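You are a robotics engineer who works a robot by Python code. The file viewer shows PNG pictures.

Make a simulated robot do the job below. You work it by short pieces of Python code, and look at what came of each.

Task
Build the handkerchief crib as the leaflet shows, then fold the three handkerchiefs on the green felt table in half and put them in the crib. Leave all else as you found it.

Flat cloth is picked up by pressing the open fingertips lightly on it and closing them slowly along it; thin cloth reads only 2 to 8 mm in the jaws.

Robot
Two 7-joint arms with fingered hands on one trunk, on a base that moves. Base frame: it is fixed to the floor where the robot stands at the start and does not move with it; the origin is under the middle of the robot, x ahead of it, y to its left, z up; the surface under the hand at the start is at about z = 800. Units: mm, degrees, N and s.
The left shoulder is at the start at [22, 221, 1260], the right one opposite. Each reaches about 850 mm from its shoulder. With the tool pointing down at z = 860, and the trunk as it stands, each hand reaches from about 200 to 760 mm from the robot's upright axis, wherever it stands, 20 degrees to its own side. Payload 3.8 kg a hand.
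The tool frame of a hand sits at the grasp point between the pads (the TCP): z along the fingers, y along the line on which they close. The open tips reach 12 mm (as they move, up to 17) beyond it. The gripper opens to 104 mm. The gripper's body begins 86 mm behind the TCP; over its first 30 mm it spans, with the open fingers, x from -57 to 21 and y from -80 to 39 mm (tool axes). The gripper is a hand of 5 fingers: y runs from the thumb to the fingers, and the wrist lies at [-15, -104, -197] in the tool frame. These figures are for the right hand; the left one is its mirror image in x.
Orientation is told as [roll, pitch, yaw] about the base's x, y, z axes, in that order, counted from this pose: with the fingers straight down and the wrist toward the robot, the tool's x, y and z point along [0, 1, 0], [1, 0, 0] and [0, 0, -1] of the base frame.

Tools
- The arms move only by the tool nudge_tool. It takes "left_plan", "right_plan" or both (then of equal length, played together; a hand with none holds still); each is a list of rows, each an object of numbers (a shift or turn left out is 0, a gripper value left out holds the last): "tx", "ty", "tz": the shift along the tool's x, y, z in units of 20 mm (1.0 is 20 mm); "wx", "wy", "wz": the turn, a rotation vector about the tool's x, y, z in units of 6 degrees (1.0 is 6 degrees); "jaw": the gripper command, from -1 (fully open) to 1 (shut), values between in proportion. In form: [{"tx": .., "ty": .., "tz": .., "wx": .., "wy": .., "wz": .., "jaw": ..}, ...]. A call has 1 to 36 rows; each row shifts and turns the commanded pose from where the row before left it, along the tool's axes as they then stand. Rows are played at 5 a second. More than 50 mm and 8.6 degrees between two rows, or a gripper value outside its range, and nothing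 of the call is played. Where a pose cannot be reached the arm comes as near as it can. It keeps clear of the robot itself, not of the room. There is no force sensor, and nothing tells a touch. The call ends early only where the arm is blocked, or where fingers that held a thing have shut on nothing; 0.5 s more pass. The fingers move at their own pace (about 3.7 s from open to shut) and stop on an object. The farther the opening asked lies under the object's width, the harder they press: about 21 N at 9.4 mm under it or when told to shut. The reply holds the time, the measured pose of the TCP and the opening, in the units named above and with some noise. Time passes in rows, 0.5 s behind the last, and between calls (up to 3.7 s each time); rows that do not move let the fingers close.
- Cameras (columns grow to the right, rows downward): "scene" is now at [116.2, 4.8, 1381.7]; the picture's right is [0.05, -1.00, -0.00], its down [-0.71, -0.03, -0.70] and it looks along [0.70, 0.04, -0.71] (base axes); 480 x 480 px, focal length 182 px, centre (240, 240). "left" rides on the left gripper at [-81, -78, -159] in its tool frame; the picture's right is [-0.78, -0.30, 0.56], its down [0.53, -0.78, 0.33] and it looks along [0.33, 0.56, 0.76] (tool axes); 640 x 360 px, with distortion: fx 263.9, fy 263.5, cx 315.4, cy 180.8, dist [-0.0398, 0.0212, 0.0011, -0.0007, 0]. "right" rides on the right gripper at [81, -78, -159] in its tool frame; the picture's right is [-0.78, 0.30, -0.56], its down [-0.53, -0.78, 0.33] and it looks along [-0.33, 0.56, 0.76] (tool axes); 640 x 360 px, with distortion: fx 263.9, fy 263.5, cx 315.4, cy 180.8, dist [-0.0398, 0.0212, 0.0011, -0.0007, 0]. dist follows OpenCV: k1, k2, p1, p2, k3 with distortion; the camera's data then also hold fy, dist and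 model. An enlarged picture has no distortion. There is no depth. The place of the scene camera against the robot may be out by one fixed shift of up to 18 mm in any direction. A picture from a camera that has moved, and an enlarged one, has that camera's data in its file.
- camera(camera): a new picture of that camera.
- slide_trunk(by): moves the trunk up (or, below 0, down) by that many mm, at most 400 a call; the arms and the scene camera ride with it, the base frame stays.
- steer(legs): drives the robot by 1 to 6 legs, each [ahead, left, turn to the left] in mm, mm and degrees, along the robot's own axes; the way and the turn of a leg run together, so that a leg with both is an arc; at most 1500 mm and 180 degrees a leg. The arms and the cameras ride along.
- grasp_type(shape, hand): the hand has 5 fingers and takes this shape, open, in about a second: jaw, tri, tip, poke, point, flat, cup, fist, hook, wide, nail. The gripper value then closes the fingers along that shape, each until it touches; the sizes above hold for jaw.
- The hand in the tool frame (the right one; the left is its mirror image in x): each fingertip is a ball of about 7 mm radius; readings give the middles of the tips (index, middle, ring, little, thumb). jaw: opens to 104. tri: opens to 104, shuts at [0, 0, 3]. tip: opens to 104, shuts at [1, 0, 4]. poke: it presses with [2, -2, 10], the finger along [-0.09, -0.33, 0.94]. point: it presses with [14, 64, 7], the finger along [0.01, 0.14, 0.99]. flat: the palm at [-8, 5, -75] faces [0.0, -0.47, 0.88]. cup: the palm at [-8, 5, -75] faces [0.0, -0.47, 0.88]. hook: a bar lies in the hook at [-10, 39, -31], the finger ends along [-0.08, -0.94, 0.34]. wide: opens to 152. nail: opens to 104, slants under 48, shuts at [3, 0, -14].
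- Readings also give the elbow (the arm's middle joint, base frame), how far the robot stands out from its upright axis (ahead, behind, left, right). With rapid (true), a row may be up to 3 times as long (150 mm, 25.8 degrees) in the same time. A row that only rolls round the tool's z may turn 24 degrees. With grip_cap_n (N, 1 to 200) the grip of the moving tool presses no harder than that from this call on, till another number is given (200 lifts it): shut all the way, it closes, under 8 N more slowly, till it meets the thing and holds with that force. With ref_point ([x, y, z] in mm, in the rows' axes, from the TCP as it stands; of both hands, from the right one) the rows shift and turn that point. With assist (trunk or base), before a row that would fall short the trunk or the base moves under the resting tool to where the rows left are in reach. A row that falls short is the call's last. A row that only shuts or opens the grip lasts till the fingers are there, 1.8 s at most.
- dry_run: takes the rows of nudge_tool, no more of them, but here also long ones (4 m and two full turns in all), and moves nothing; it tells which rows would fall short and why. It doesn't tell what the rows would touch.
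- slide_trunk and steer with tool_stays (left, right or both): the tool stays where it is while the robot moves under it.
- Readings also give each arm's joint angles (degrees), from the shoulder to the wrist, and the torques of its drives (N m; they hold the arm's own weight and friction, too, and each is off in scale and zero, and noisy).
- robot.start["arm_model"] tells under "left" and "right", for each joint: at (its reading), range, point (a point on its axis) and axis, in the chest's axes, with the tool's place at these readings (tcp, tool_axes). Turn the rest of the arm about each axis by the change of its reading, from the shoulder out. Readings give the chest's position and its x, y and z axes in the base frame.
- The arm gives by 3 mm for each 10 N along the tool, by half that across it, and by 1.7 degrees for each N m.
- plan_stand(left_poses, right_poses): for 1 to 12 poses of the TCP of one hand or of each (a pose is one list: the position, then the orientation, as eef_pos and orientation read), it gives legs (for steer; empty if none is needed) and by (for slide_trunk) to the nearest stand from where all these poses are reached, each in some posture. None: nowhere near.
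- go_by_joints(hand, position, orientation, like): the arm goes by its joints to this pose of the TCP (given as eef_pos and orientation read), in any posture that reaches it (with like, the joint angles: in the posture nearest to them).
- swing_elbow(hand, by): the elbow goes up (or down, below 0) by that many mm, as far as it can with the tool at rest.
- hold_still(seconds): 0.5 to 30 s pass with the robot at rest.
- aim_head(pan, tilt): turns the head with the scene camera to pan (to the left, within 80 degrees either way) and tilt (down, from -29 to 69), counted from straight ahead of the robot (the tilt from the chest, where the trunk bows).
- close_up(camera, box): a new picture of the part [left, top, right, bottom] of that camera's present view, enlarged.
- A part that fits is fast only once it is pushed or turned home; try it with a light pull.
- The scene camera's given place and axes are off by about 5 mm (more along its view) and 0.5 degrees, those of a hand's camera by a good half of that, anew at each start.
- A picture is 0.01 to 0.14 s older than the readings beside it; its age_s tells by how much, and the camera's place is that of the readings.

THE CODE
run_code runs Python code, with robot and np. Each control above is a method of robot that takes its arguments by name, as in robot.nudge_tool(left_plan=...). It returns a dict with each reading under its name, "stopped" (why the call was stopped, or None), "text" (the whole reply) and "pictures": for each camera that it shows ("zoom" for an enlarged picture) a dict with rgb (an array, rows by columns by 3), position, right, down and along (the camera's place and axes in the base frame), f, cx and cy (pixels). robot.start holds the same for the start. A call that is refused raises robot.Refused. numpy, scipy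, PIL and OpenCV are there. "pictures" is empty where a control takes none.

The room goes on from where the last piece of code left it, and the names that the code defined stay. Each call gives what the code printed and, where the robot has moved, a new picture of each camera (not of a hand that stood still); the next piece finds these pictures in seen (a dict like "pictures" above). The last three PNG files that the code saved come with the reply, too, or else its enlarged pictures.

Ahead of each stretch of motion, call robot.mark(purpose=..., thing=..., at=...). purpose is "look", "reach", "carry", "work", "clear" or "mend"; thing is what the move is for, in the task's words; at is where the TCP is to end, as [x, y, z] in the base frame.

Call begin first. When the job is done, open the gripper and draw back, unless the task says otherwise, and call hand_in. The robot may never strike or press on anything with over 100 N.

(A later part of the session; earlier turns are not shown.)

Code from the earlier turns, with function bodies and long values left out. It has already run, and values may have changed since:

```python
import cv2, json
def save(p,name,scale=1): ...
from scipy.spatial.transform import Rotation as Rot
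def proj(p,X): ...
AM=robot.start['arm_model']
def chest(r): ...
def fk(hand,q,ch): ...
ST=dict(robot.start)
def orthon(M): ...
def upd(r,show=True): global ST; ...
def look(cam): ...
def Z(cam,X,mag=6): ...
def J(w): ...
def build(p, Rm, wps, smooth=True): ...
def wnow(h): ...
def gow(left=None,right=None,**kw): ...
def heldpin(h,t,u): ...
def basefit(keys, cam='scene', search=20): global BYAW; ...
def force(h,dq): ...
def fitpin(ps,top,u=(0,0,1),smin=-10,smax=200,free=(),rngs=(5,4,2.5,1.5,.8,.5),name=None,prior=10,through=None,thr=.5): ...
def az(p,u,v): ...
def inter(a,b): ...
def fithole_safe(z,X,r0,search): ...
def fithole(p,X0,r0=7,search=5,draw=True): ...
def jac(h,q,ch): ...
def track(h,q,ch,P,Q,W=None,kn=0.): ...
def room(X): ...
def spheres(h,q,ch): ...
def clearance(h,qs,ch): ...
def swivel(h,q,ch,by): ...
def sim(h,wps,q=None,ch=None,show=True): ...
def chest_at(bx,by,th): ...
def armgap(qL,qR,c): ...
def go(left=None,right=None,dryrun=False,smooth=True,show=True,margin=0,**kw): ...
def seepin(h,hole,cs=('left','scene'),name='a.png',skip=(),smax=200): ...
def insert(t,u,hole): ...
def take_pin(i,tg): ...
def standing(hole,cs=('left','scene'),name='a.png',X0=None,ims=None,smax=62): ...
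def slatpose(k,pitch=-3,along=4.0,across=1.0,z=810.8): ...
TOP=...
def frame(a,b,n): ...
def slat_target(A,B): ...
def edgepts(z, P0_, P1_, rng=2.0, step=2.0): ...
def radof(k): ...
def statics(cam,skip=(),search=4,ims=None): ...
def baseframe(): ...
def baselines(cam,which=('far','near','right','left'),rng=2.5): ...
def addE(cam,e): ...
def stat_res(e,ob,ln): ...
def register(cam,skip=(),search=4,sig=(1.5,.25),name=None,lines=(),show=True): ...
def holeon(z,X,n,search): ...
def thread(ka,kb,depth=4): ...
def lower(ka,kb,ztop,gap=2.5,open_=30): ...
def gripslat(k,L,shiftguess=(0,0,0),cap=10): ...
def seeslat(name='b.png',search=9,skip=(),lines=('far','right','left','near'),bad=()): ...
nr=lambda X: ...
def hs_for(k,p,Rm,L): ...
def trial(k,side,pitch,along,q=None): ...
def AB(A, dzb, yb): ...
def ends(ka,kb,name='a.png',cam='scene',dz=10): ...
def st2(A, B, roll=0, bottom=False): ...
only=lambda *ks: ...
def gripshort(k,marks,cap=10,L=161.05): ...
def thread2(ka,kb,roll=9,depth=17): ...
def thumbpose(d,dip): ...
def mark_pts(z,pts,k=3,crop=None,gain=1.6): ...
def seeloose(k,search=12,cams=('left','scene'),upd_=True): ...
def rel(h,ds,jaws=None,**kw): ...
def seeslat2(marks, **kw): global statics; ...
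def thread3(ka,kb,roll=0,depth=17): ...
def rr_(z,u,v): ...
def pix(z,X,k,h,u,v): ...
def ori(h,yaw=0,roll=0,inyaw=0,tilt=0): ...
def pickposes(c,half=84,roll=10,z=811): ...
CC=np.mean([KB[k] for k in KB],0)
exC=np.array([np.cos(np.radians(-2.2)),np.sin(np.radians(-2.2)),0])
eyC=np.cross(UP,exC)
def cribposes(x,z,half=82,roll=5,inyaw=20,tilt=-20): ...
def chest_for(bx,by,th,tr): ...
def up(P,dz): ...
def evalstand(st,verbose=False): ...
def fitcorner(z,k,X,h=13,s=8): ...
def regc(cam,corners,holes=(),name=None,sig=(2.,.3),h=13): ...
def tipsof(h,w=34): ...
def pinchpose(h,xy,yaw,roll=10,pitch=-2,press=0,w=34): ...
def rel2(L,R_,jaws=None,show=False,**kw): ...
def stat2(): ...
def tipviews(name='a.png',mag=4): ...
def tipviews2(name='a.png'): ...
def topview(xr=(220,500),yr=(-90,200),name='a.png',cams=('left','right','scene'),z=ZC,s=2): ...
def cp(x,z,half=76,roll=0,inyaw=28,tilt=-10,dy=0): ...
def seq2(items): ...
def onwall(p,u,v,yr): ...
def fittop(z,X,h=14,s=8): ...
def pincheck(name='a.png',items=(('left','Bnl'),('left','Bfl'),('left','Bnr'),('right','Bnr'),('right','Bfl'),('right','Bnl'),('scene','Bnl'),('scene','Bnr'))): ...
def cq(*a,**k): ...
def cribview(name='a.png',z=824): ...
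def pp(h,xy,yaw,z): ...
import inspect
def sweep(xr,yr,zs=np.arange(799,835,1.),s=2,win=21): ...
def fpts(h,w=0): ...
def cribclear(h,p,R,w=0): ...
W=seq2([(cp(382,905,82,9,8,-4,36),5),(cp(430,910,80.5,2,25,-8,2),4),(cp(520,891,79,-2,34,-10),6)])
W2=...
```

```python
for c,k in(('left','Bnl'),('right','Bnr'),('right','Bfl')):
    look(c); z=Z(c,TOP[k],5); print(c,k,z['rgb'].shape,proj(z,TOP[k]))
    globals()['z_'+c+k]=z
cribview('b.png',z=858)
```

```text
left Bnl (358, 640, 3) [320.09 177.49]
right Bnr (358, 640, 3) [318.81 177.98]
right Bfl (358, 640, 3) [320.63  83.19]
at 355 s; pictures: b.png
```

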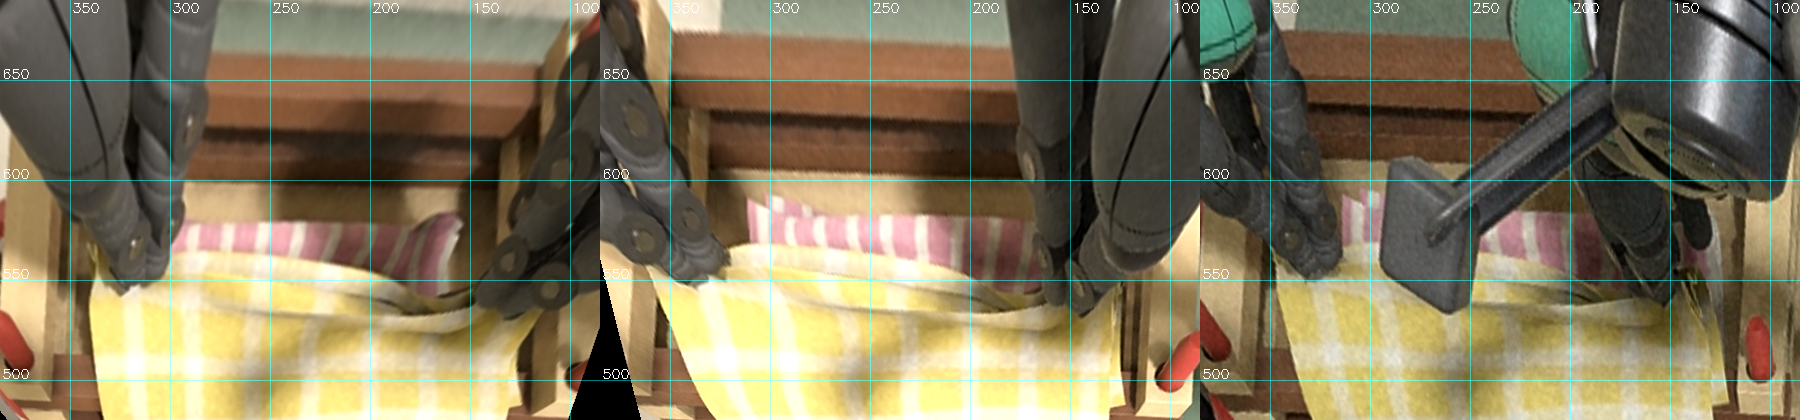

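```python
OFF={'left':np.array([-2.5,0.5,0]),'right':np.array([-1.4,3.2,0])}
robot.mark(purpose='carry',thing='yellow handkerchief',at=[606,309,849])
gow(**seq2([(cq(562,874,79,-3,35,-11),3),(cq(590,860,79,-3,35,-13),3),(cq(606,850,79,-3,35,-13),3)]))
stat2(); cribview('b.png',z=830)
```

```text
left rows 10 {}
right rows 10 {}
left hand would fall short: row 8, 9, 10 (row 8: joint 1, 2 at its end (1 is at the shoulder); short by 7.0 mm and 0.0 degrees; another posture of the arm reaches the last pose; with assist the robot looks for a place from which the rows are in reach)
left fingertips at the last pose, as now bent (base frame): [[603.0, 301.0, 845.0], [613.0, 314.0, 847.0], [618.0, 330.0, 854.0], [624.0, 340.0, 869.0], [601.0, 311.0, 845.0]]
right fingertips at the last pose, as now bent (base frame): [[603.0, 160.0, 846.0], [614.0, 148.0, 849.0], [617.0, 132.0, 856.0], [623.0, 122.0, 870.0], [601.0, 152.0, 847
Traceback (most recent call last):
  File "code202", line 3, in <module>
    gow(**seq2([(cq(562,874,79,-3,35,-11),3),(cq(590,860,79,-3,35,-13),3),(cq(606,850,79,-3,35,-13),3)]))
    ~~~^^^^^^^^^^^^^^^^^^^^^^^^^^^^^^^^^^^^^^^^^^^^^^^^^^^^^^^^^^^^^^^^^^^^^^^^^^^^^^^^^^^^^^^^^^^^^^^^^^
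  File "code23", line 9, in gow
    return go(**W,**kw)
  File "code52", line 20, in go
    raise Exception('reach')
Exception: reach
at 356 s; pictures: scene
```

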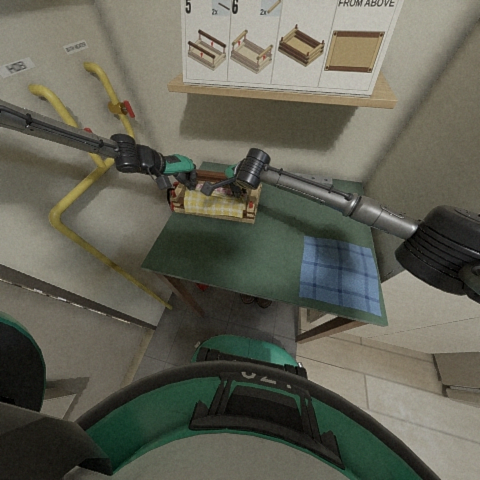

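```python
print(AM['left']['range'],ST['left_joint angles'],ST['left_elbow'])
print(AM['right']['range'],ST['right_joint angles'])
ch=chest(ST); q0=np.array(ST['left_joint angles'])
Wl=seq2([(cq(562,874,79,-3,35,-11),3),(cq(590,860,79,-3,35,-13),3),(cq(606,850,79,-3,35,-13),3)])['left']
p,Rm=wnow('left'); rows,P,Q=build(p,Rm,Wl)
for by in(0,-30,-60,-90,-120,-160,-200):
    q=swivel('left',q0,ch,by); qs=track('left',q,ch,P,Q)
    print(by,q.round(0),fk('left',q,ch)[2][3].round(0),'->',qs[-1].round(0),fk('left',qs[-1],ch)[2][3].round(0),{k:v for k,v in clearance('left',qs,ch).items() if v[0]<80})
```

```text
[[-66.0, 170.0], [-23.0, 147.0], [-147.0, 147.0], [2.0, 144.0], [-164.0, 164.0], [-115.0, 115.0], [-172.0, 172.0]] [-53.0, 135.2, 19.6, 95.9, 64.4, 1.9, 39.5] [179.0, 462.9, 1294.0]
[[-66.0, 170.0], [-23.0, 147.0], [-147.0, 147.0], [2.0, 144.0], [-164.0, 164.0], [-115.0, 115.0], [-172.0, 172.0]] [70.9, 9.5, -81.2, 78.5, 30.8, -58.5, 43.0]
0 [-53. 135.  20.  96.  64.   2.  40.] [ 179.  464. 1294.] -> [-66. 147.  21.  71.  65.  13.  47.] [ 228.  415. 1260.] {}
-30 [-54. 134.  21.  96.  40.   1.  63.] [ 177.  467. 1291.] -> [-66. 145.  29.  71.  44.   9.  60.] [ 224.  421. 1260.] {'shelf': (75, 'flange', 10)}
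-60 [-54. 134.  21.  96.  40.   1.  63.] [ 177.  467. 1291.] -> [-66. 145.  29.  71.  44.   9.  60.] [ 224.  421. 1260.] {'shelf': (75, 'flange', 10)}
-90 [-54. 134.  21.  96.  40.   1.  63.] [ 177.  467. 1291.] -> [-66. 145.  29.  71.  44.   9.  60.] [ 224.  421. 1260.] {'shelf': (75, 'flange', 10)}
-120 [-54. 134.  21.  96.  40.   1.  63.] [ 177.  467. 1291.] -> [-66. 145.  29.  71.  44.   9.  60.] [ 224.  421. 1260.] {'shelf': (75, 'flange', 10)}
-160 [-54. 134.  21.  96.  40.   1.  63.] [ 177.  467. 1291.] -> [-66. 145.  29.  71.  44.   9.  60.] [ 224.  421. 1260.] {'shelf': (75, 'flange', 10)}
-200 [-54. 134.  21.  96.  40.   1.  63.] [ 177.  467. 1291.] -> [-66. 145.  29.  71.  44.   9.  60.] [ 224.  421. 1260.] {'shelf': (75, 'flange', 10)}
at 360 s; pictures: none, as the robot has not moved
```

```python
def nulltrace(h,q,ch,sg,n=60,step=4.):
    q=np.array(q,float); p0,R0,_,_=fk(h,q,ch); prev=None; out=[]
    for it in range(n):
        for k in range(4):
            Jm=jac(h,q,ch)[4]; nv=np.linalg.svd(Jm)[2][-1]
            if prev is None: nv=nv*sg*np.sign(nv[4])
            elif nv@prev<0: nv=-nv
            prev=nv; q=q+nv*step/4
            p,Rt,pts,axs,Jm=jac(h,q,ch); q=q+np.degrees(np.linalg.pinv(Jm)@np.r_[p0-p,200*Rot.from_matrix(R0@Rt.T).as_rotvec()])
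        out.append(q.copy())
    return np.array(out)
for sg in(1,-1):
    T=nulltrace('left',q0,ch,sg,60,5.)
    for q in T[::4]: print(sg,q.round(0),fk('left',q,ch)[2][3].round(0))
print(fk('left',q0,ch)[2].round(0))
```

```text
1 [-53. 136.  19.  96.  68.   2.  36.] [ 179.  463. 1295.]
1 [-51. 139.  16.  96.  83.   5.  24.] [ 185.  452. 1304.]
1 [-49. 148.   6.  96.  94.  14.  23.] [ 202.  415. 1327.]
1 [-49. 160.  -3.  96. 100.  24.  27.] [ 220.  366. 1342.]
1 [-50. 172. -12.  96. 107.  35.  32.] [ 235.  313. 1344.]
1 [-54. 183. -22.  96. 113.  45.  37.] [ 245.  260. 1332.]
1 [-59. 193. -32.  96. 120.  54.  43.] [ 251.  213. 1307.]
1 [-66. 202. -43.  96. 127.  62.  50.] [ 251.  174. 1274.]
1 [-75. 209. -55.  96. 133.  69.  56.] [ 247.  145. 1236.]
1 [-84. 213. -67.  96. 140.  75.  63.] [ 239.  126. 1196.]
1 [-95. 216. -80.  96. 147.  80.  69.] [ 229.  117. 1156.]
1 [-105.  216.  -94.   96.  154.   84.   76.] [ 218.  115. 1118.]
1 [-116.  215. -107.   96.  161.   87.   83.] [ 204.  121. 1080.]
1 [-126.  211. -119.   96.  169.   89.   91.] [ 189.  135. 1043.]
1 [-135.  206. -131.   96.  178.   90.  100.] [ 172.  158. 1009.]
-1 [-53. 135.  20.  96.  61.   2.  43.] [ 178.  465. 1293.]
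-1 [-53. 134.  21.  96.  46.   1.  57.] [ 177.  467. 1291.]
-1 [-54. 134.  21.  96.  32.   1.  71.] [ 176.  468. 1290.]
-1 [-54. 134.  21.  96.  18.   1.  85.] [ 176.  469. 1289.]
-1 [-54. 133.  22.  96.   4.   1.  99.] [ 175.  469. 1288.]
-1 [-54. 133.  22.  96. -11.   1. 113.] [ 175.  470. 1288.]
-1 [-54. 133.  22.  96. -25.   1. 127.] [ 175.  471. 1287.]
-1 [-54. 133.  23.  96. -39.   1. 141.] [ 174.  472. 1286.]
-1 [-55. 132.  23.  96. -54.   1. 155.] [ 173.  473. 1284.]
-1 [-55. 131.  25.  96. -68.   2. 168.] [ 171.  476. 1281.]
-1 [-58. 128.  29.  96. -83.   5. 180.] [ 166.  485. 1270.]
-1 [-65. 122.  41.  96. -92.  12. 182.] [ 152.  502. 1242.]
-1 [-75. 118.  56.  96. -96.  18. 180.] [ 141.  513. 1214.]
-1 [ -87.  115.   71.   96. -100.   23.  178.] [ 131.  518. 1189.]
-1 [ -99.  114.   85.   96. -103.   28.  176.] [ 124.  520. 1167.]
[[ -19.  197. 1204.]
 [ -19.  266. 1204.]
 [  34.  328. 1237.]
 [ 179.  464. 1294.]
 [ 265.  451. 1229.]
 [ 407.  381. 1071.]
 [ 442.  362. 1033.]]
at 360 s; pictures: none, as the robot has not moved
```

```python
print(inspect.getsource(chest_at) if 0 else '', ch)
def tryit(tilt,iy,roll,dz=0,dx=0,half=79):
    Ws=seq2([(cq(562,874,half,roll,iy,(tilt-10)/2),3),(cq(590,860,half,roll,iy,tilt),3),(cq(606,850,half,roll,iy,tilt),3)])
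    out=[];QQ={}
    for h in('left','right'):
        p,Rm=wnow(h); rows,P,Q=build(p-np.array([dx,0,dz]),Rm,[(w[0]-np.array([dx,0,dz]),)+tuple(w[1:]) for w in Ws[h]])
        P0=[p+(P[0]-p)*t for t in np.linspace(0,1,6)]; Q0=[Q[0]]*6
        qs=track(h,ST[h+'_joint angles'],ch,P0+P+[P[-1]]*3,Q0+Q+[Q[-1]]*3); QQ[h]=qs
        e=fk(h,qs[-1],ch)[0]-fk(h,qs[0],ch)[0]-(P[-1]-p); out.append((qs[-1].round(0),e.round(1)))
    print(tilt,iy,roll,dz,dx,out,armgap(QQ['left'][-1],QQ['right'][-1],ch),cribclear('left',*cp(606,850,half,roll,iy,tilt)['left']))
for a in[(-13,35,-3),(-20,35,-3),(-26,35,-3),(-13,30,0),(-8,35,-3),(-13,35,-8),(-13,35,3),(-13,35,-3,-40),(-13,35,-3,-70),(-13,35,-3,0,40)]: tryit(*a)
```

```text
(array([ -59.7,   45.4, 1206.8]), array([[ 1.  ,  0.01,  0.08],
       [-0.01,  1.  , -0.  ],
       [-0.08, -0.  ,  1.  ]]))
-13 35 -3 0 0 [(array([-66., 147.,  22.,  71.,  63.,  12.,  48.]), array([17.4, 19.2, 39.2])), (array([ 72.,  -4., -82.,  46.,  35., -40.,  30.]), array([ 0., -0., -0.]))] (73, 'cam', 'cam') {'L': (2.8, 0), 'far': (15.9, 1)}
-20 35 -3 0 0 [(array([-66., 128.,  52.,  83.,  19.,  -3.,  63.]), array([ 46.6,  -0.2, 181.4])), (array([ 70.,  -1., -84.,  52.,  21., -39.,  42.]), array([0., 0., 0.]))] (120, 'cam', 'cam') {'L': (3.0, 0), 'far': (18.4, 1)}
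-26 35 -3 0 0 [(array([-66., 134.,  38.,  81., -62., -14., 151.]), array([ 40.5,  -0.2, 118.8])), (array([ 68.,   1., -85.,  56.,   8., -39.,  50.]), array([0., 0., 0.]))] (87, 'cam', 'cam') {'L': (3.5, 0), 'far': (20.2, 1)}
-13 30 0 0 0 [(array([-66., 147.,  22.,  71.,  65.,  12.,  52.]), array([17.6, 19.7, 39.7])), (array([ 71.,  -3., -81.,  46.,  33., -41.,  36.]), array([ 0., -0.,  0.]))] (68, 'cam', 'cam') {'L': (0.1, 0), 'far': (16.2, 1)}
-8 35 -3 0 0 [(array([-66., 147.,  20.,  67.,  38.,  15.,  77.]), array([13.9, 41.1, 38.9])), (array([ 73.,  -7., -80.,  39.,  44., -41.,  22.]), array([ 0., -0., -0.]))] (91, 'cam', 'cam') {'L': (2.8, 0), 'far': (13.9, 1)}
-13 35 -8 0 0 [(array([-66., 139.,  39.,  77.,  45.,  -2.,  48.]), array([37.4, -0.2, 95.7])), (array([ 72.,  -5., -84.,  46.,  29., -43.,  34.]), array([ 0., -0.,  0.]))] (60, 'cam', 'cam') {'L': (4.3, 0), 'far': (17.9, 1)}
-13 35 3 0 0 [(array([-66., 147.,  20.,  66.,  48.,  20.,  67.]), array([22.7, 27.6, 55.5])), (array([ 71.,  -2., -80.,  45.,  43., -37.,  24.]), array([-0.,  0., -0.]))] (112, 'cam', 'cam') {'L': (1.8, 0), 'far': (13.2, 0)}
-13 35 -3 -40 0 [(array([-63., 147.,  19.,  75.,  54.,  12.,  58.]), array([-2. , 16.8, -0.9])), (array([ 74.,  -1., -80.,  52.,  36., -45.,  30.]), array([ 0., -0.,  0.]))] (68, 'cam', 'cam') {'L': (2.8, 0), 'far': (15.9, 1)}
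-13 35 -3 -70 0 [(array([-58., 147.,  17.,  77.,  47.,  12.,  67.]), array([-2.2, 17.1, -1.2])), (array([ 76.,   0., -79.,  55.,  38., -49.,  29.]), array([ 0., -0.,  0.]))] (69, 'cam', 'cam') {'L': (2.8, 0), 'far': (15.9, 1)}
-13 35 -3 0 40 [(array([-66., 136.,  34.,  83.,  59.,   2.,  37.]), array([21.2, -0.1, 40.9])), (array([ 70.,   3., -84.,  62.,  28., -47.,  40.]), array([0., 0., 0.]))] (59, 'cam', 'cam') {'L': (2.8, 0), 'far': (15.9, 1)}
at 367 s; pictures: none, as the robot has not moved
```

```python
def dtry(tilt,iy,roll,dz=0,dx=0,dy=0,half=79,xe=610):
    Ws=seq2([(cq(562,874,half,roll,iy,(tilt-10)/2),3),(cq(590,860,half,roll,iy,tilt),3),(cq(xe,848,half,roll,iy,tilt),3)])
    pl={}
    for h in('left','right'):
        p,Rm=wnow(h); d=np.array([dx,dy,dz]); rows,P,Q=build(p,Rm,[(p-d,None,3)]+[(w[0]-d,)+tuple(w[1:]) for w in Ws[h]]); pl[h+'_plan']=rows
    print(tilt,iy,roll,dz,dx,dy,robot.dry_run(**pl)['text'].split('\n')[0][:170])
for a in[(-13,35,-3),(-20,35,-3),(-8,35,-3),(-3,35,-3),(-13,35,3),(-13,28,0),(-13,35,-3,-30),(-13,35,-3,-50),(-13,35,-3,0,40),(-13,35,-3,0,0,-30)]: dtry(*a)
```

```text
-13 35 -3 0 0 0 left hand would fall short: row 11, 12, 13 (row 11: joint 1, 2 at its end (1 is at the shoulder); short by 9.0 mm and 0.0 degrees; another posture of the arm reaches the 
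-20 35 -3 0 0 0 left hand would fall short: row 11, 12, 13 (row 11: joint 1, 2 at its end (1 is at the shoulder); short by 6.0 mm and 0.0 degrees; another posture of the arm reaches the 
-8 35 -3 0 0 0 left hand would fall short: row 10, 11, 12, 13 (row 10: joint 1, 2 at its end (1 is at the shoulder); short by 6.0 mm and 0.0 degrees; another posture of the arm reaches 
-3 35 -3 0 0 0 left hand would fall short: row 9, 10, 11, 12, 13 (row 9: joint 1, 2 at its end (1 is at the shoulder); short by 3.0 mm and 0.0 degrees; another posture of the arm reache
-13 35 3 0 0 0 left hand would fall short: row 10, 11, 12, 13 (row 10: joint 1, 2 at its end (1 is at the shoulder); short by 9.0 mm and 0.0 degrees; another posture of the arm reaches 
-13 28 0 0 0 0 left hand would fall short: row 11, 12, 13 (row 11: joint 1, 2 at its end (1 is at the shoulder); short by 8.0 mm and 0.0 degrees; another posture of the arm reaches the 
-13 35 -3 -30 0 0 every row is in reach
-13 35 -3 -50 0 0 every row is in reach
-13 35 -3 0 40 0 every row is in reach
-13 35 -3 0 0 -30 left hand would fall short: row 11, 12, 13 (row 11: joint 1, 2 at its end (1 is at the shoulder); short by 7.0 mm and 0.0 degrees; another posture of the arm reaches the
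at 375 s; pictures: scene
```

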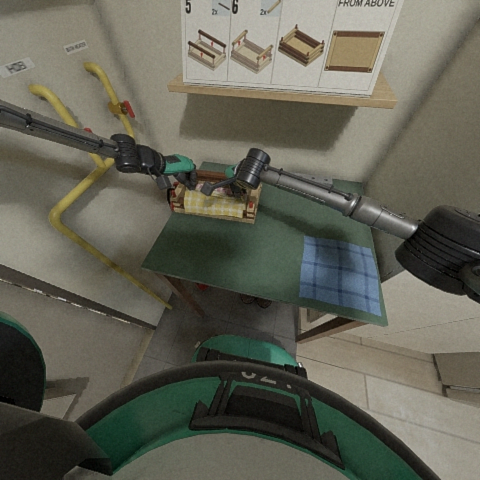

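```python
print({k:v for k,v in ST.items() if 'stand' in k or 'trunk' in k or 'base' in k})
robot.mark(purpose='carry',thing='yellow handkerchief',at=[606,309,849])
r=upd(robot.slide_trunk(by=-45,tool_stays='both')); print(r['stopped'])
stat2(); print(chest(ST)); pincheck('a.png')
```

```text
{'trunk travel left (down, up)': [-278.0, 179.0], 'stands out': [620.0, 370.0, 500.0, 350.0]}
t 377.1 stopped None
left [518.7, 310.6, 891.5] [7.4, -8.6, -36.7] w 0.0 q [-36.7, 141.0, 8.2, 102.4, 67.0, 5.9, 44.5] elb [177.0, 445.0, 1299.0]
right [518.0, 153.2, 893.4] [-7.8, -7.9, 32.1] w 0.0 q [76.9, 11.3, -78.9, 85.3, 33.8, -65.0, 43.3] elb [266.9, -207.0, 1058.1]
None
left [522.9 312.7 891.6] [  7.5  -8.5 -36.5] yield [ 0.3 -0.3 -0.2] w 0.0 [[-6.1, 4.6, 5.1], [11.0, 3.8, 6.5], [27.5, 0.0, 1.0], [41.9, 1.6, -12.1], [1.3, -2.4, 4.3]]
right [516.9 152.5 893.1] [-7.6 -8.3 31.9] yield [-0.1 -0.9 -0.1] w 0.0 [[5.5, 1.3, 3.9], [-10.3, 5.0, 5.1], [-28.2, 0.3, 0.3], [-42.3, 1.9, -11.5], [-1.3, -4.4, 3.6]]
(array([ -46.3,   45.1, 1160.5]), array([[ 0.99,  0.01,  0.13],
       [-0.01,  1.  , -0.  ],
       [-0.13, -0.  ,  0.99]]))
at 381 s; pictures: scene, a.png
```

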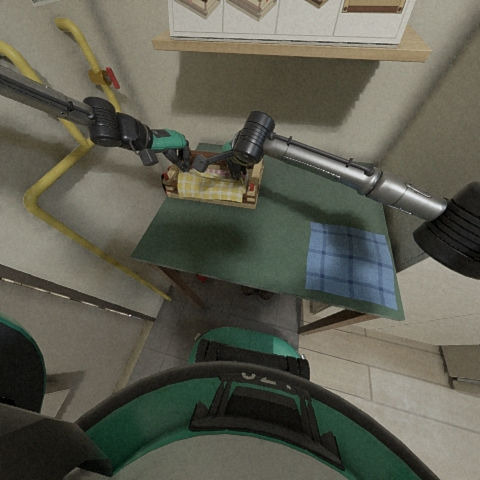

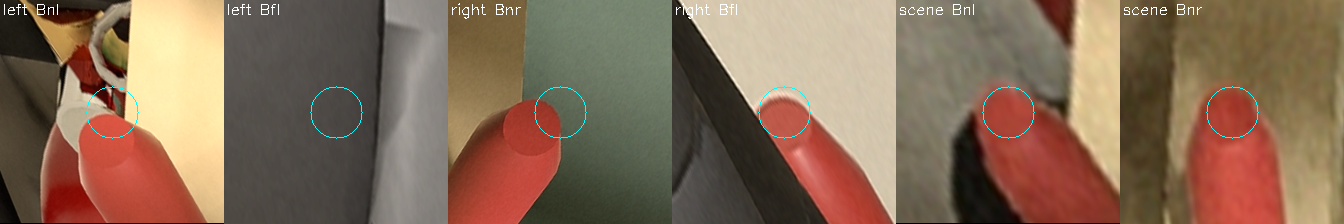

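```python
robot.mark(purpose='carry',thing='yellow handkerchief',at=[606,309,849])
gow(**seq2([(cq(562,874,79,-3,35,-11),3),(cq(590,860,79,-3,35,-13),3),(cq(606,850,79,-3,35,-13),3)]))
stat2(); cribview('b.png',z=830)
```

```text
left rows 10 {}
right rows 10 {}
t 383.9 stopped None
left [602.5, 307.4, 849.7] [10.6, -10.3, -38.0] w 0.0 q [-56.2, 147.5, 18.2, 79.9, 57.4, 9.9, 54.5] elb [233.9, 414.0, 1239.9]
right [603.0, 155.0, 851.0] [-10.8, -10.1, 33.7] w 0.0 q [76.7, 1.4, -79.6, 58.4, 34.4, -48.9, 32.1] elb [268.0, -156.0, 1055.2]
left [606.4 309.5 850.1] [ 10.7 -10.3 -37.9] yield [ 0.  -0.5 -1.1] w 0.0 [[-6.1, 4.6, 5.1], [11.0, 3.8, 6.5], [27.5, 0.0, 1.0], [41.9, 1.6, -12.1], [1.3, -2.4, 4.3]]
right [601.7 154.4 851.3] [-10.6 -10.5  33.6] yield [-0.2 -1.1 -0.4] w 0.0 [[5.5, 1.3, 3.9], [-10.3, 5.0, 5.1], [-28.2, 0.3, 0.3], [-42.3, 1.9, -11.5], [-1.3, -4.4, 3.6]]
at 387 s; pictures: scene, right, left, b.png
```

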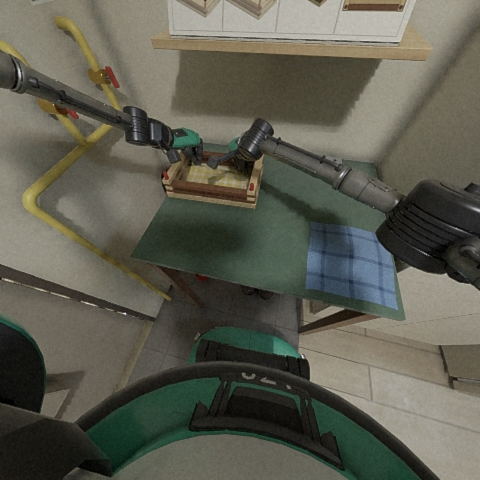

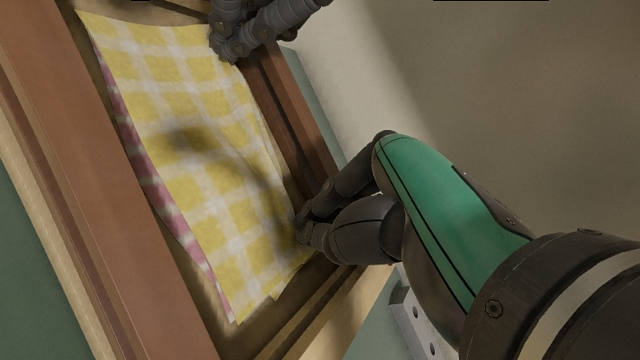

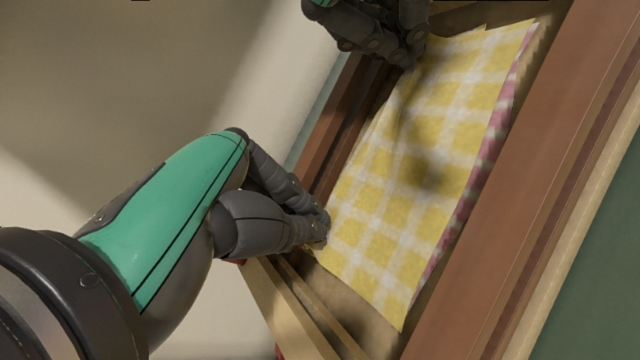

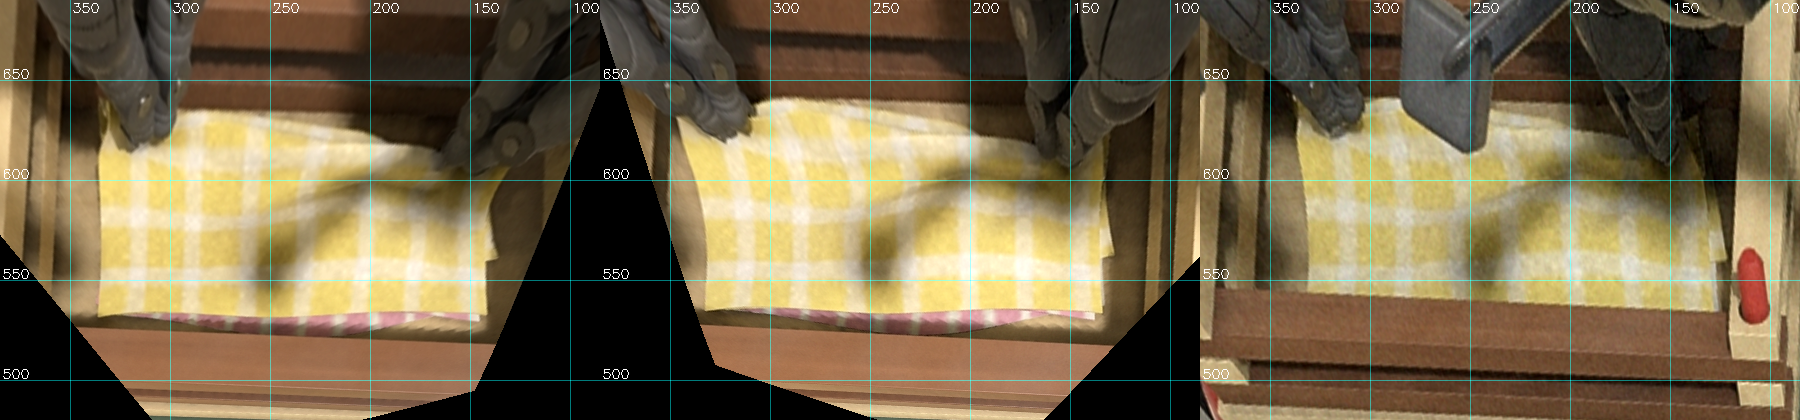

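```python
ims=[]
for cam,X,m in(('right',[560,135,830],3.5),('left',[560,135,830],4),('left',[560,335,830],3),('right',[560,335,830],4)):
    look(cam); z=Z(cam,np.array(X,float),m); ims.append(cv2.resize(np.clip(z['rgb']*1.4,0,255).astype(np.uint8),(800,450)))
save(np.vstack([np.hstack(ims[:2]),np.hstack(ims[2:])]),'a.png',1)
```

```text
at 387 s; pictures: a.png
```

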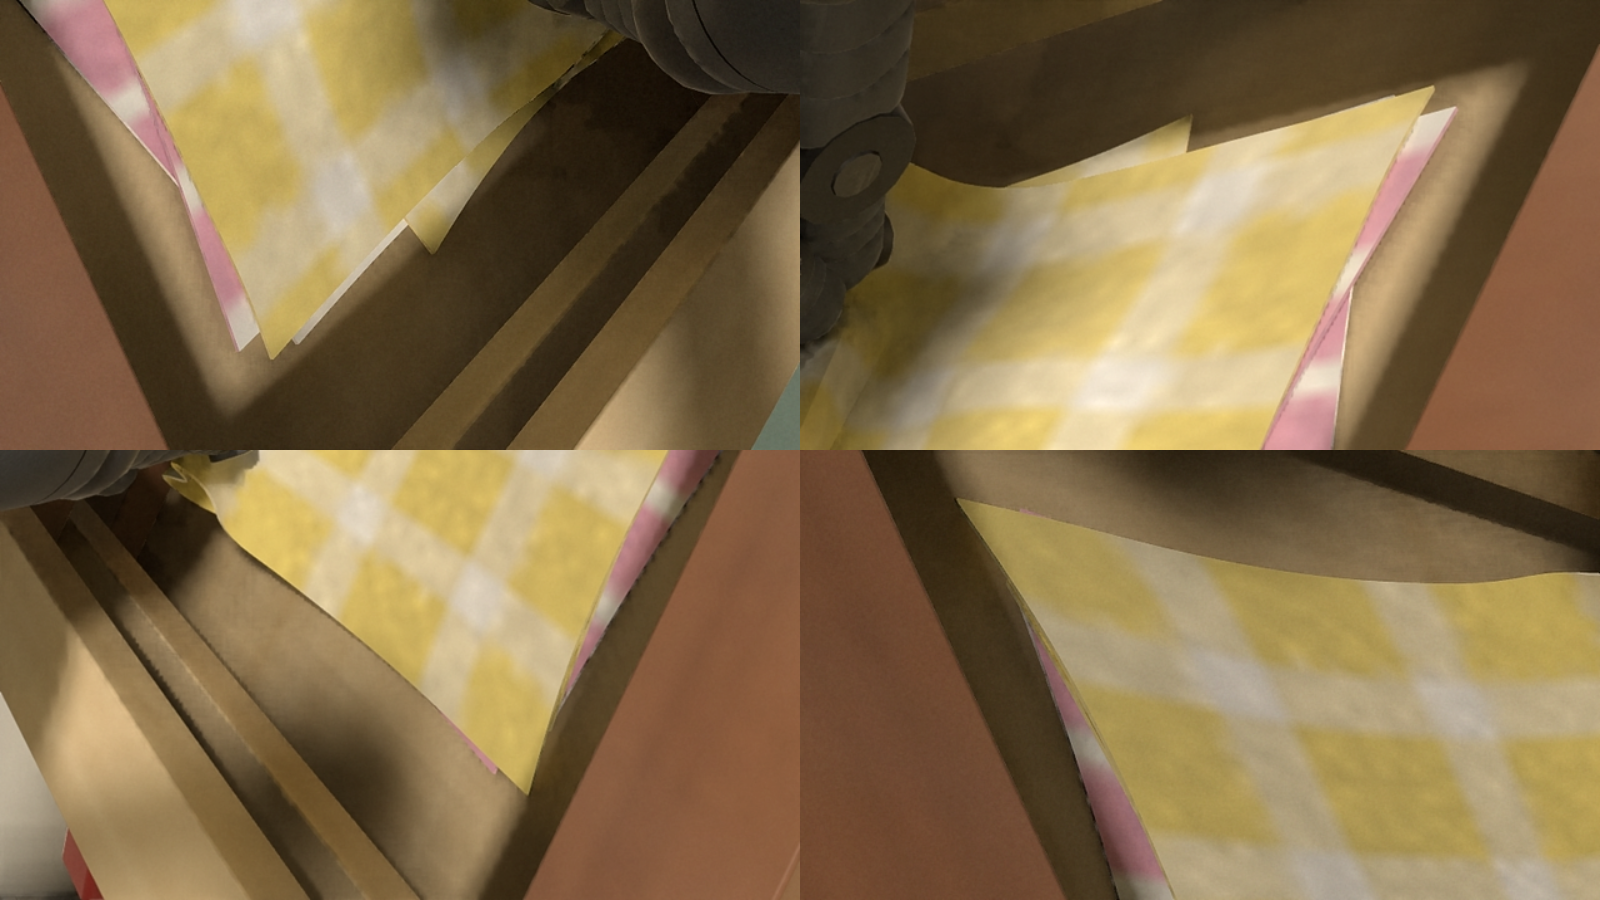

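```python
robot.mark(purpose='clear',thing='yellow handkerchief',at=[600,155,862])
rel2(None,[(0,0,0),(0,0,0),(0,0,4),(-1,0,7)],jaws=[J(20),None,None,None])
stat2()
def sideviews(name='a.png',items=(('right',[585,140,834],3),('left',[595,150,836],3))):
    ims=[]
    for cam,X,m in items:
        look(cam); z=Z(cam,np.array(X,float),m); ims.append(cv2.resize(np.clip(z['rgb']*1.6,0,255).astype(np.uint8),(800,450)))
    save(np.hstack(ims),name,1)
sideviews(); cribview('b.png',z=830)
```

```text
left [606.5 309.7 849.7] [ 10.7 -10.3 -37.8] yield [ 0.1 -0.5 -0.8] w 0.0 [[-6.1, 4.6, 5.1], [11.0, 3.8, 6.5], [27.5, 0.0, 1.0], [41.9, 1.6, -12.1], [1.3, -2.4, 4.3]]
right [600.9 154.4 862.3] [-10.6 -10.5  33.6] yield [ 0.4 -0.9  0.3] w 19.5 [[6.3, 16.8, 3.2], [-11.6, 17.3, 4.2], [-27.6, 18.6, 0.0], [-41.5, 18.9, -12.3], [-0.3, -17.8, 3.0]]
at 388 s; pictures: scene, right, a.png, b.png
```

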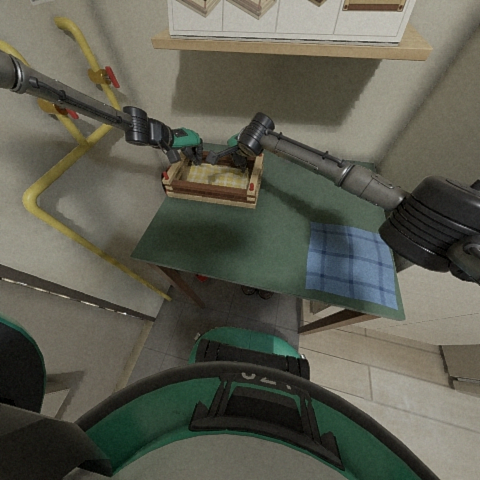

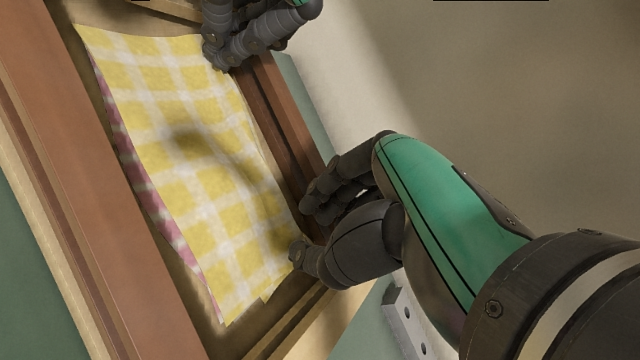

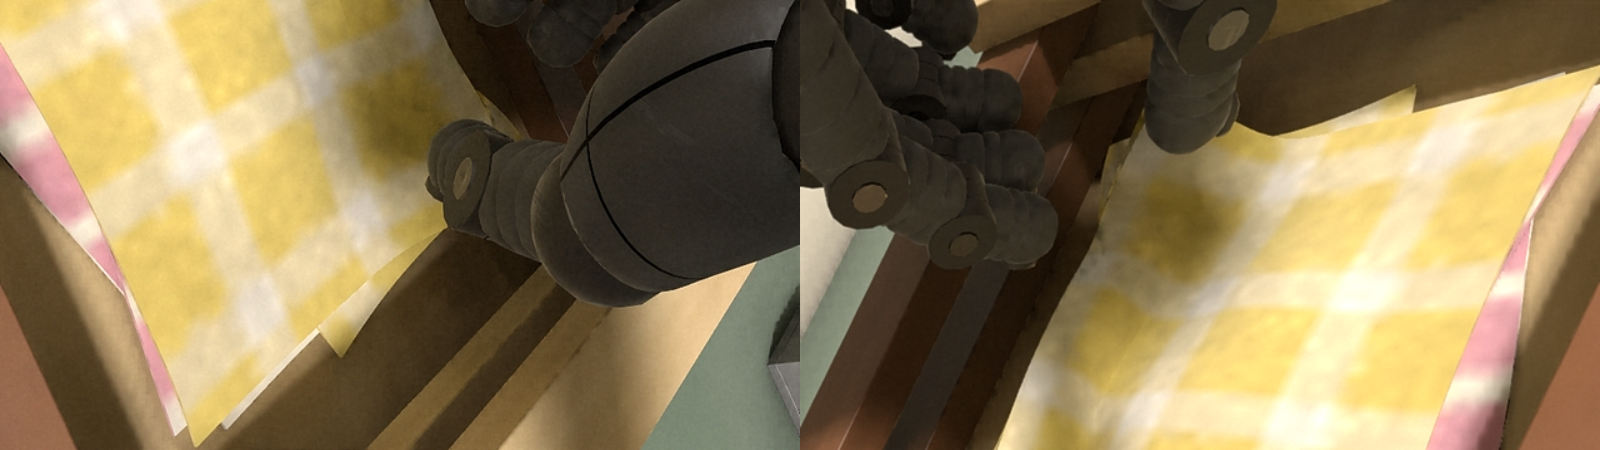

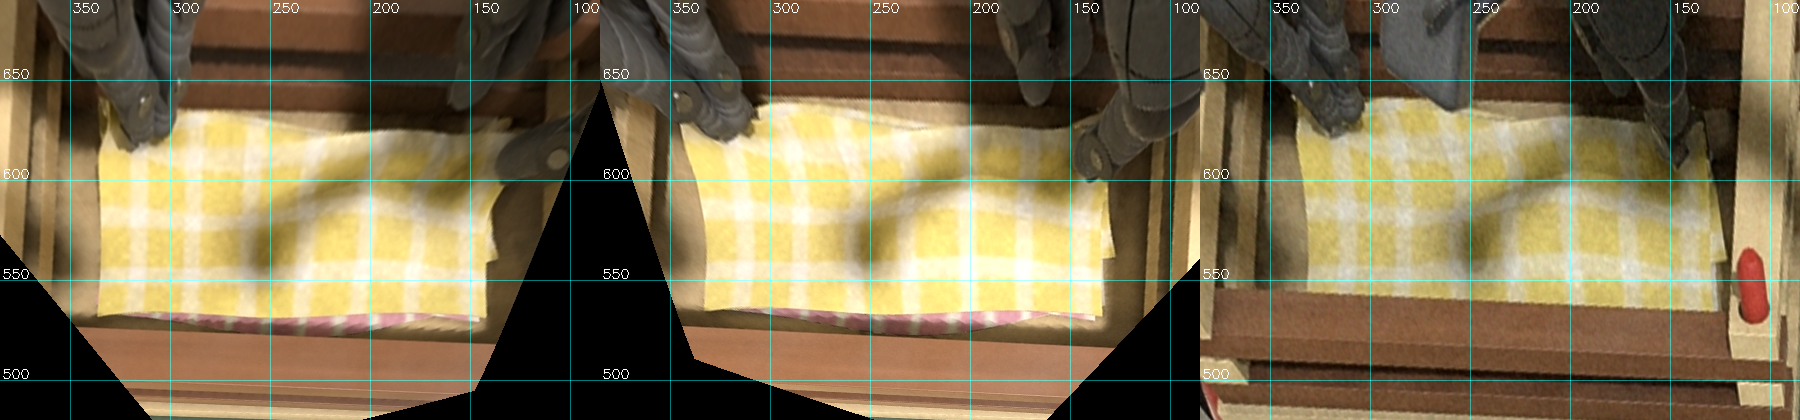

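```python
def ikn(h,p,R,c,q0):
    q=np.array(q0,float); p0,Rt,_,_=fk(h,q,c); rows,PP,QQ=build(p0,orthon(Rt),[(p,R)],False); qs=track(h,q,c,PP+[PP[-1]]*3,QQ+[QQ[-1]]*3); return qs[-1]
ch=chest(ST)
bL=np.array([348.5,-96.]); 
for c,name in((ch,'now'),(chest_for(-55,44.5,-.4,-55),'tr-55')):
    print(name)
    qL=ikn('left',*pp('left',bL,-5,813),c,robot.start['left_joint angles']); 
    print(qL.round(),fk('left',qL,c)[0].round(),fk('left',qL,c)[2][3].round(),{k:v for k,v in clearance('left',[qL],c).items() if v[0]<60})
    for sg in(1,-1):
        for q in nulltrace('left',qL,c,sg,16,5.)[3::4]: print('   ',sg,q.round(0),fk('left',q,c)[2][3].round(0))
    for wait in((335,-205,880),(335,-205,930),(320,-215,960)):
        qR=ikn('right',*pp('right',wait[:2],-5,wait[2]),c,ST['right_joint angles']); print(wait,qR.round(),fk('right',qR,c)[2][3].round(),{k:v for k,v in clearance('right',[qR],c).items() if v[0]<60},armgap(qL,qR,c))
    qR=ikn('right',*pp('right',(337,-200),-5,813),c,qR); print('pinch',qR.round(),fk('right',qR,c)[2][3].round(),{k:v for k,v in clearance('right',[qR],c).items() if v[0]<60})
```

```text
now
[ 36.   5. -66. 106.  -2. -88.  67.] [349. -96. 813.] [147. 261. 903.] {'table': (36, 'hand', 0)}
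    1 [ 47.   9. -74. 106.   7. -88.  78.] [189. 280. 934.]
    1 [ 59.  11. -84. 106.  15. -86.  88.] [225. 290. 974.]
    1 [ 70.  11. -93. 106.  23. -82.  98.] [ 254.  291. 1019.]
    1 [  82.    9. -103.  106.   30.  -78.  107.] [ 276.  283. 1070.]
    -1 [ 26.  -1. -57. 106. -11. -87.  56.] [102. 234. 883.]
    -1 [ 16.  -8. -50. 106. -20. -84.  46.] [ 56. 201. 875.]
    -1 [  7. -17. -44. 106. -28. -79.  35.] [ 11. 161. 881.]
    -1 [ -2. -27. -39. 106. -36. -73.  25.] [-27. 119. 901.]
(335, -205, 880) [ 55.  95. -68. 144.  39. -49.  77.] [  -2. -470. 1163.] {'cupboard': (27, 'hand', 0)} (26, 'cam', 'cam')
(335, -205, 930) [ 61.  99. -63. 144.  52. -53.  71.] [ -15. -469. 1176.] {'cupboard': (12, 'hand', 0)} (74, 'cam', 'flange')
(320, -215, 960) [ 65. 106. -60. 144.  62. -52.  66.] [ -48. -464. 1197.] {'cupboard': (-19, 'hand', 0)} (112, 'cam', 'cam')
pinch [ 51.  88. -77. 138.  23. -47.  85.] [  22. -468. 1131.] {'cupboard': (32, 'hand', 0), 'table': (39, 'hand', 0)}
tr-55
[ 32.   6. -65. 100.  -4. -80.  67.] [349. -96. 813.] [122. 262. 944.] {'table': (36, 'hand', 0)}
    1 [ 43.  10. -75. 100.   4. -80.  77.] [163. 280. 972.]
    1 [ 54.  12. -85. 100.  12. -78.  88.] [ 200.  289. 1008.]
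    1 [ 65.  12. -96. 100.  19. -76.  98.] [ 231.  288. 1051.]
    1 [  76.    9. -106.  100.   26.  -72.  107.] [ 255.  277. 1097.]
    -1 [ 22.   0. -56. 100. -12. -78.  57.] [ 77. 236. 925.]
    -1 [ 12.  -7. -48. 100. -20. -75.  46.] [ 33. 201. 919.]
    -1 [  3. -16. -40. 100. -27. -71.  35.] [ -8. 160. 926.]
    -1 [ -5. -26. -34. 100. -34. -65.  25.] [-42. 116. 946.]
(335, -205, 880) [ 49.  88. -72. 138.  29. -48.  81.] [  10. -473. 1179.] {'cupboard': (27, 'hand', 0)} (26, 'cam', 'cam')
(335, -205, 930) [ 54.  92. -68. 142.  41. -52.  75.] [  -2. -475. 1197.] {'cupboard': (27, 'hand', 0)} (65, 'cam', 'flange')
(320, -215, 960) [ 58.  99. -66. 144.  48. -51.  72.] [ -30. -475. 1221.] {'cupboard': (6, 'hand', 0)} (98, 'cam', 'flange')
pinch [ 45.  80. -78. 130.  16. -45.  87.] [  30. -466. 1146.] {'cupboard': (32, 'hand', 0), 'table': (39, 'hand', 0)}
at 388 s; pictures: none, as the robot has not moved
```

```python
from scipy.optimize import least_squares
def ikb(h,p,R,c,q0,w=.02):
    rg=np.array(AM[h]['range']); q0=np.clip(np.array(q0,float),rg[:,0]+.5,rg[:,1]-.5)
    def f(q):
        pp_,Rt,_,_=fk(h,q,c); return np.r_[pp_-p,200*Rot.from_matrix(orthon(Rt)@R.T).as_rotvec(),w*(q-q0)]
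    s=least_squares(f,q0,bounds=(rg[:,0],rg[:,1])); return s.x,np.linalg.norm(s.fun[:6])
def jline(h,qa,qb,c,n=24,qo=None,verbose=False):
    qs=np.array([qa+(qb-qa)*t for t in np.linspace(0,1,n)]); P=np.array([fk(h,q,c)[0] for q in qs]); a,b=P[0],P[-1]; u=(b-a)/max(np.linalg.norm(b-a),1e-6)
    t=np.clip((P-a)@u,0,np.linalg.norm(b-a)); dev=np.linalg.norm(P-a-t[:,None]*u,axis=1).max()
    g=None if qo is None else min((armgap(q,qo,c) if h=='left' else armgap(qo,q,c)) for q in qs)
    if verbose: print(P[::3].round())
    return round(dev),round(P[:,2].min()),{k:v for k,v in clearance(h,qs,c).items() if v[0]<60},g
c55=chest_for(-55,44.5,-.4,-55)
qR=ikn('right',*pp('right',(335,-205),-5,925),c55,ST['right_joint angles'])
for start in((560,310,930),(480,310,930),(420,310,930),(380,330,930)):
  for tl,iy in((-10,35),(-4,10)):
    qa,e=ikb('left',np.array(start,float),ori('left',-2,5,iy,tl),c55,ST['left_joint angles'])
    print(start,iy,qa.round(),round(e,1),fk('left',qa,c55)[2][3].round())
    for like in([43,10,-75,100,4,-80,77],[65,12,-96,100,19,-76,98],[22,0,-56,100,-12,-78,57]):
        qb,e=ikb('left',*pp('left',bL,-5,850),c55,like); print('    ',qb.round(),jline('left',qa,qb,c55,qo=qR))
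```

```text
(560, 310, 930) 35 [-51. 147.  12.  81.  35.  21.  85.] 0.0 [ 205.  412. 1315.]
     [ 45.   9. -73. 104.   7. -85.  76.] (396, 661, {'table': (-25, 'flange', 15), 'leftwall': (-42, 'flange', 7), 'valve1': (-25, 'hand', 3), 'pipes': (-42, 'flange', 5)}, (34, 'cam', 'cam'))
     [ 68.  12. -93. 104.  23. -80.  96.] (377, 694, {'table': (-25, 'hand', 15), 'leftwall': (-42, 'flange', 6), 'valve1': (-25, 'hand', 3), 'pipes': (-42, 'flange', 4)}, (34, 'cam', 'cam'))
     [ 23.  -1. -55. 104. -11. -84.  55.] (420, 626, {'table': (-42, 'flange', 15), 'leftwall': (-37, 'flange', 7), 'valve1': (-25, 'hand', 4), 'pipes': (-42, 'flange', 5)}, (34, 'cam', 'cam'))
(560, 310, 930) 10 [-56. 133.  35.  88.  97. -18.  28.] 0.0 [ 181.  461. 1279.]
     [ 45.   9. -73. 104.   7. -85.  76.] (383, 668, {'table': (-25, 'hand', 15), 'leftwall': (-25, 'hand', 6), 'valve1': (-10, 'hand', 3), 'pipes': (-42, 'flange', 7)}, (34, 'cam', 'cam'))
     [ 68.  12. -93. 104.  23. -80.  96.] (341, 706, {'table': (-25, 'hand', 14), 'leftwall': (-25, 'hand', 6), 'valve1': (-17, 'hand', 3), 'pipes': (-42, 'flange', 6)}, (34, 'cam', 'cam'))
     [ 23.  -1. -55. 104. -11. -84.  55.] (432, 631, {'table': (-42, 'flange', 15), 'leftwall': (-25, 'hand', 6), 'valve1': (-4, 'hand', 3), 'pipes': (-42, 'flange', 7)}, (34, 'cam', 'cam'))
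(480, 310, 930) 35 [-37. 142.   2. 103.  56.  16.  59.] 0.0 [ 162.  436. 1352.]
     [ 45.   9. -73. 104.   7. -85.  76.] (268, 693, {'table': (-25, 'hand', 14), 'leftwall': (21, 'hand', 7), 'valve1': (23, 'hand', 4), 'pipes': (-18, 'hand', 7)}, (34, 'cam', 'cam'))
     [ 68.  12. -93. 104.  23. -80.  96.] (245, 726, {'table': (-25, 'hand', 14), 'leftwall': (10, 'hand', 7), 'valve1': (18, 'hand', 4), 'pipes': (-25, 'hand', 6)}, (34, 'cam', 'cam'))
     [ 23.  -1. -55. 104. -11. -84.  55.] (297, 664, {'table': (-25, 'hand', 14), 'leftwall': (22, 'elbow', 8), 'valve1': (39, 'hand', 4), 'pipes': (0, 'hand', 7)}, (34, 'cam', 'cam'))
(480, 310, 930) 10 [-37. 133.  13. 108.  63. -11.  67.] 0.0 [ 143.  468. 1330.]
     [ 45.   9. -73. 104.   7. -85.  76.] (248, 709, {'table': (-25, 'hand', 14), 'leftwall': (22, 'elbow', 7), 'valve1': (36, 'hand', 4), 'pipes': (-5, 'hand', 7)}, (34, 'cam', 'cam'))
     [ 68.  12. -93. 104.  23. -80.  96.] (219, 743, {'table': (-14, 'hand', 14), 'leftwall': (22, 'elbow', 7), 'valve1': (33, 'hand', 4), 'pipes': (-6, 'hand', 6)}, (34, 'cam', 'cam'))
     [ 23.  -1. -55. 104. -11. -84.  55.] (283, 678, {'table': (-25, 'hand', 14), 'leftwall': (22, 'elbow', 7), 'valve1': (45, 'hand', 4), 'pipes': (3, 'hand', 7)}, (34, 'cam', 'cam'))
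(420, 310, 930) 35 [-27. 133.  -3. 116.  56.   8.  50.] 0.0 [ 112.  475. 1352.]
     [ 45.   9. -73. 104.   7. -85.  76.] (194, 726, {'table': (-18, 'hand', 15), 'leftwall': (22, 'elbow', 7)}, (34, 'cam', 'cam'))
     [ 68.  12. -93. 104.  23. -80.  96.] (159, 758, {'table': (-12, 'hand', 11), 'leftwall': (22, 'elbow', 7), 'pipes': (56, 'hand', 6)}, (34, 'cam', 'cam'))
     [ 23.  -1. -55. 104. -11. -84.  55.] (222, 700, {'table': (-25, 'hand', 14), 'leftwall': (22, 'elbow', 7)}, (34, 'cam', 'cam'))
(420, 310, 930) 10 [-27. 121.   6. 122.  52. -19.  70.] 0.0 [  90.  508. 1315.]
     [ 45.   9. -73. 104.   7. -85.  76.] (172, 745, {'table': (-12, 'hand', 12), 'leftwall': (22, 'elbow', 6)}, (34, 'cam', 'cam'))
     [ 68.  12. -93. 104.  23. -80.  96.] (137, 778, {'table': (-12, 'hand', 12), 'leftwall': (22, 'elbow', 6)}, (34, 'cam', 'cam'))
     [ 23.  -1. -55. 104. -11. -84.  55.] (203, 717, {'table': (-22, 'hand', 15), 'leftwall': (22, 'elbow', 5)}, (34, 'cam', 'cam'))
(380, 330, 930) 35 [-17. 130. -15. 122.  56.  10.  45.] 0.0 [  78.  488. 1359.]
     [ 45.   9. -73. 104.   7. -85.  76.] (168, 740, {'table': (-12, 'hand', 11), 'leftwall': (22, 'elbow', 7)}, (34, 'cam', 'cam'))
     [ 68.  12. -93. 104.  23. -80.  96.] (137, 770, {'table': (-12, 'hand', 12), 'leftwall': (22, 'elbow', 7)}, (34, 'cam', 'cam'))
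     [ 23.  -1. -55. 104. -11. -84.  55.] (189, 718, {'table': (-20, 'hand', 15), 'leftwall': (22, 'elbow', 6)}, (34, 'cam', 'cam'))
(380, 330, 930) 10 [-48.  86.  39. 128.  60. -42.  36.] 0.0 [  -4.  552. 1182.]
     [ 45.   9. -73. 104.   7. -85.  76.] (150, 760, {'table': (-12, 'hand', 11), 'leftwall': (23, 'elbow', 0)}, (34, 'cam', 'cam'))
     [ 68.  12. -93. 104.  23. -80.  96.] (105, 803, {'table': (-4, 'hand', 13), 'leftwall': (23, 'elbow', 0)}, (32, 'cam', 'cam'))
     [ 23.  -1. -55. 104. -11. -84.  55.] (197, 720, {'table': (-25, 'hand', 15), 'leftwall': (23, 'elbow', 0)}, (34, 'cam', 'cam'))
at 388 s; pictures: none, as the robot has not moved
```

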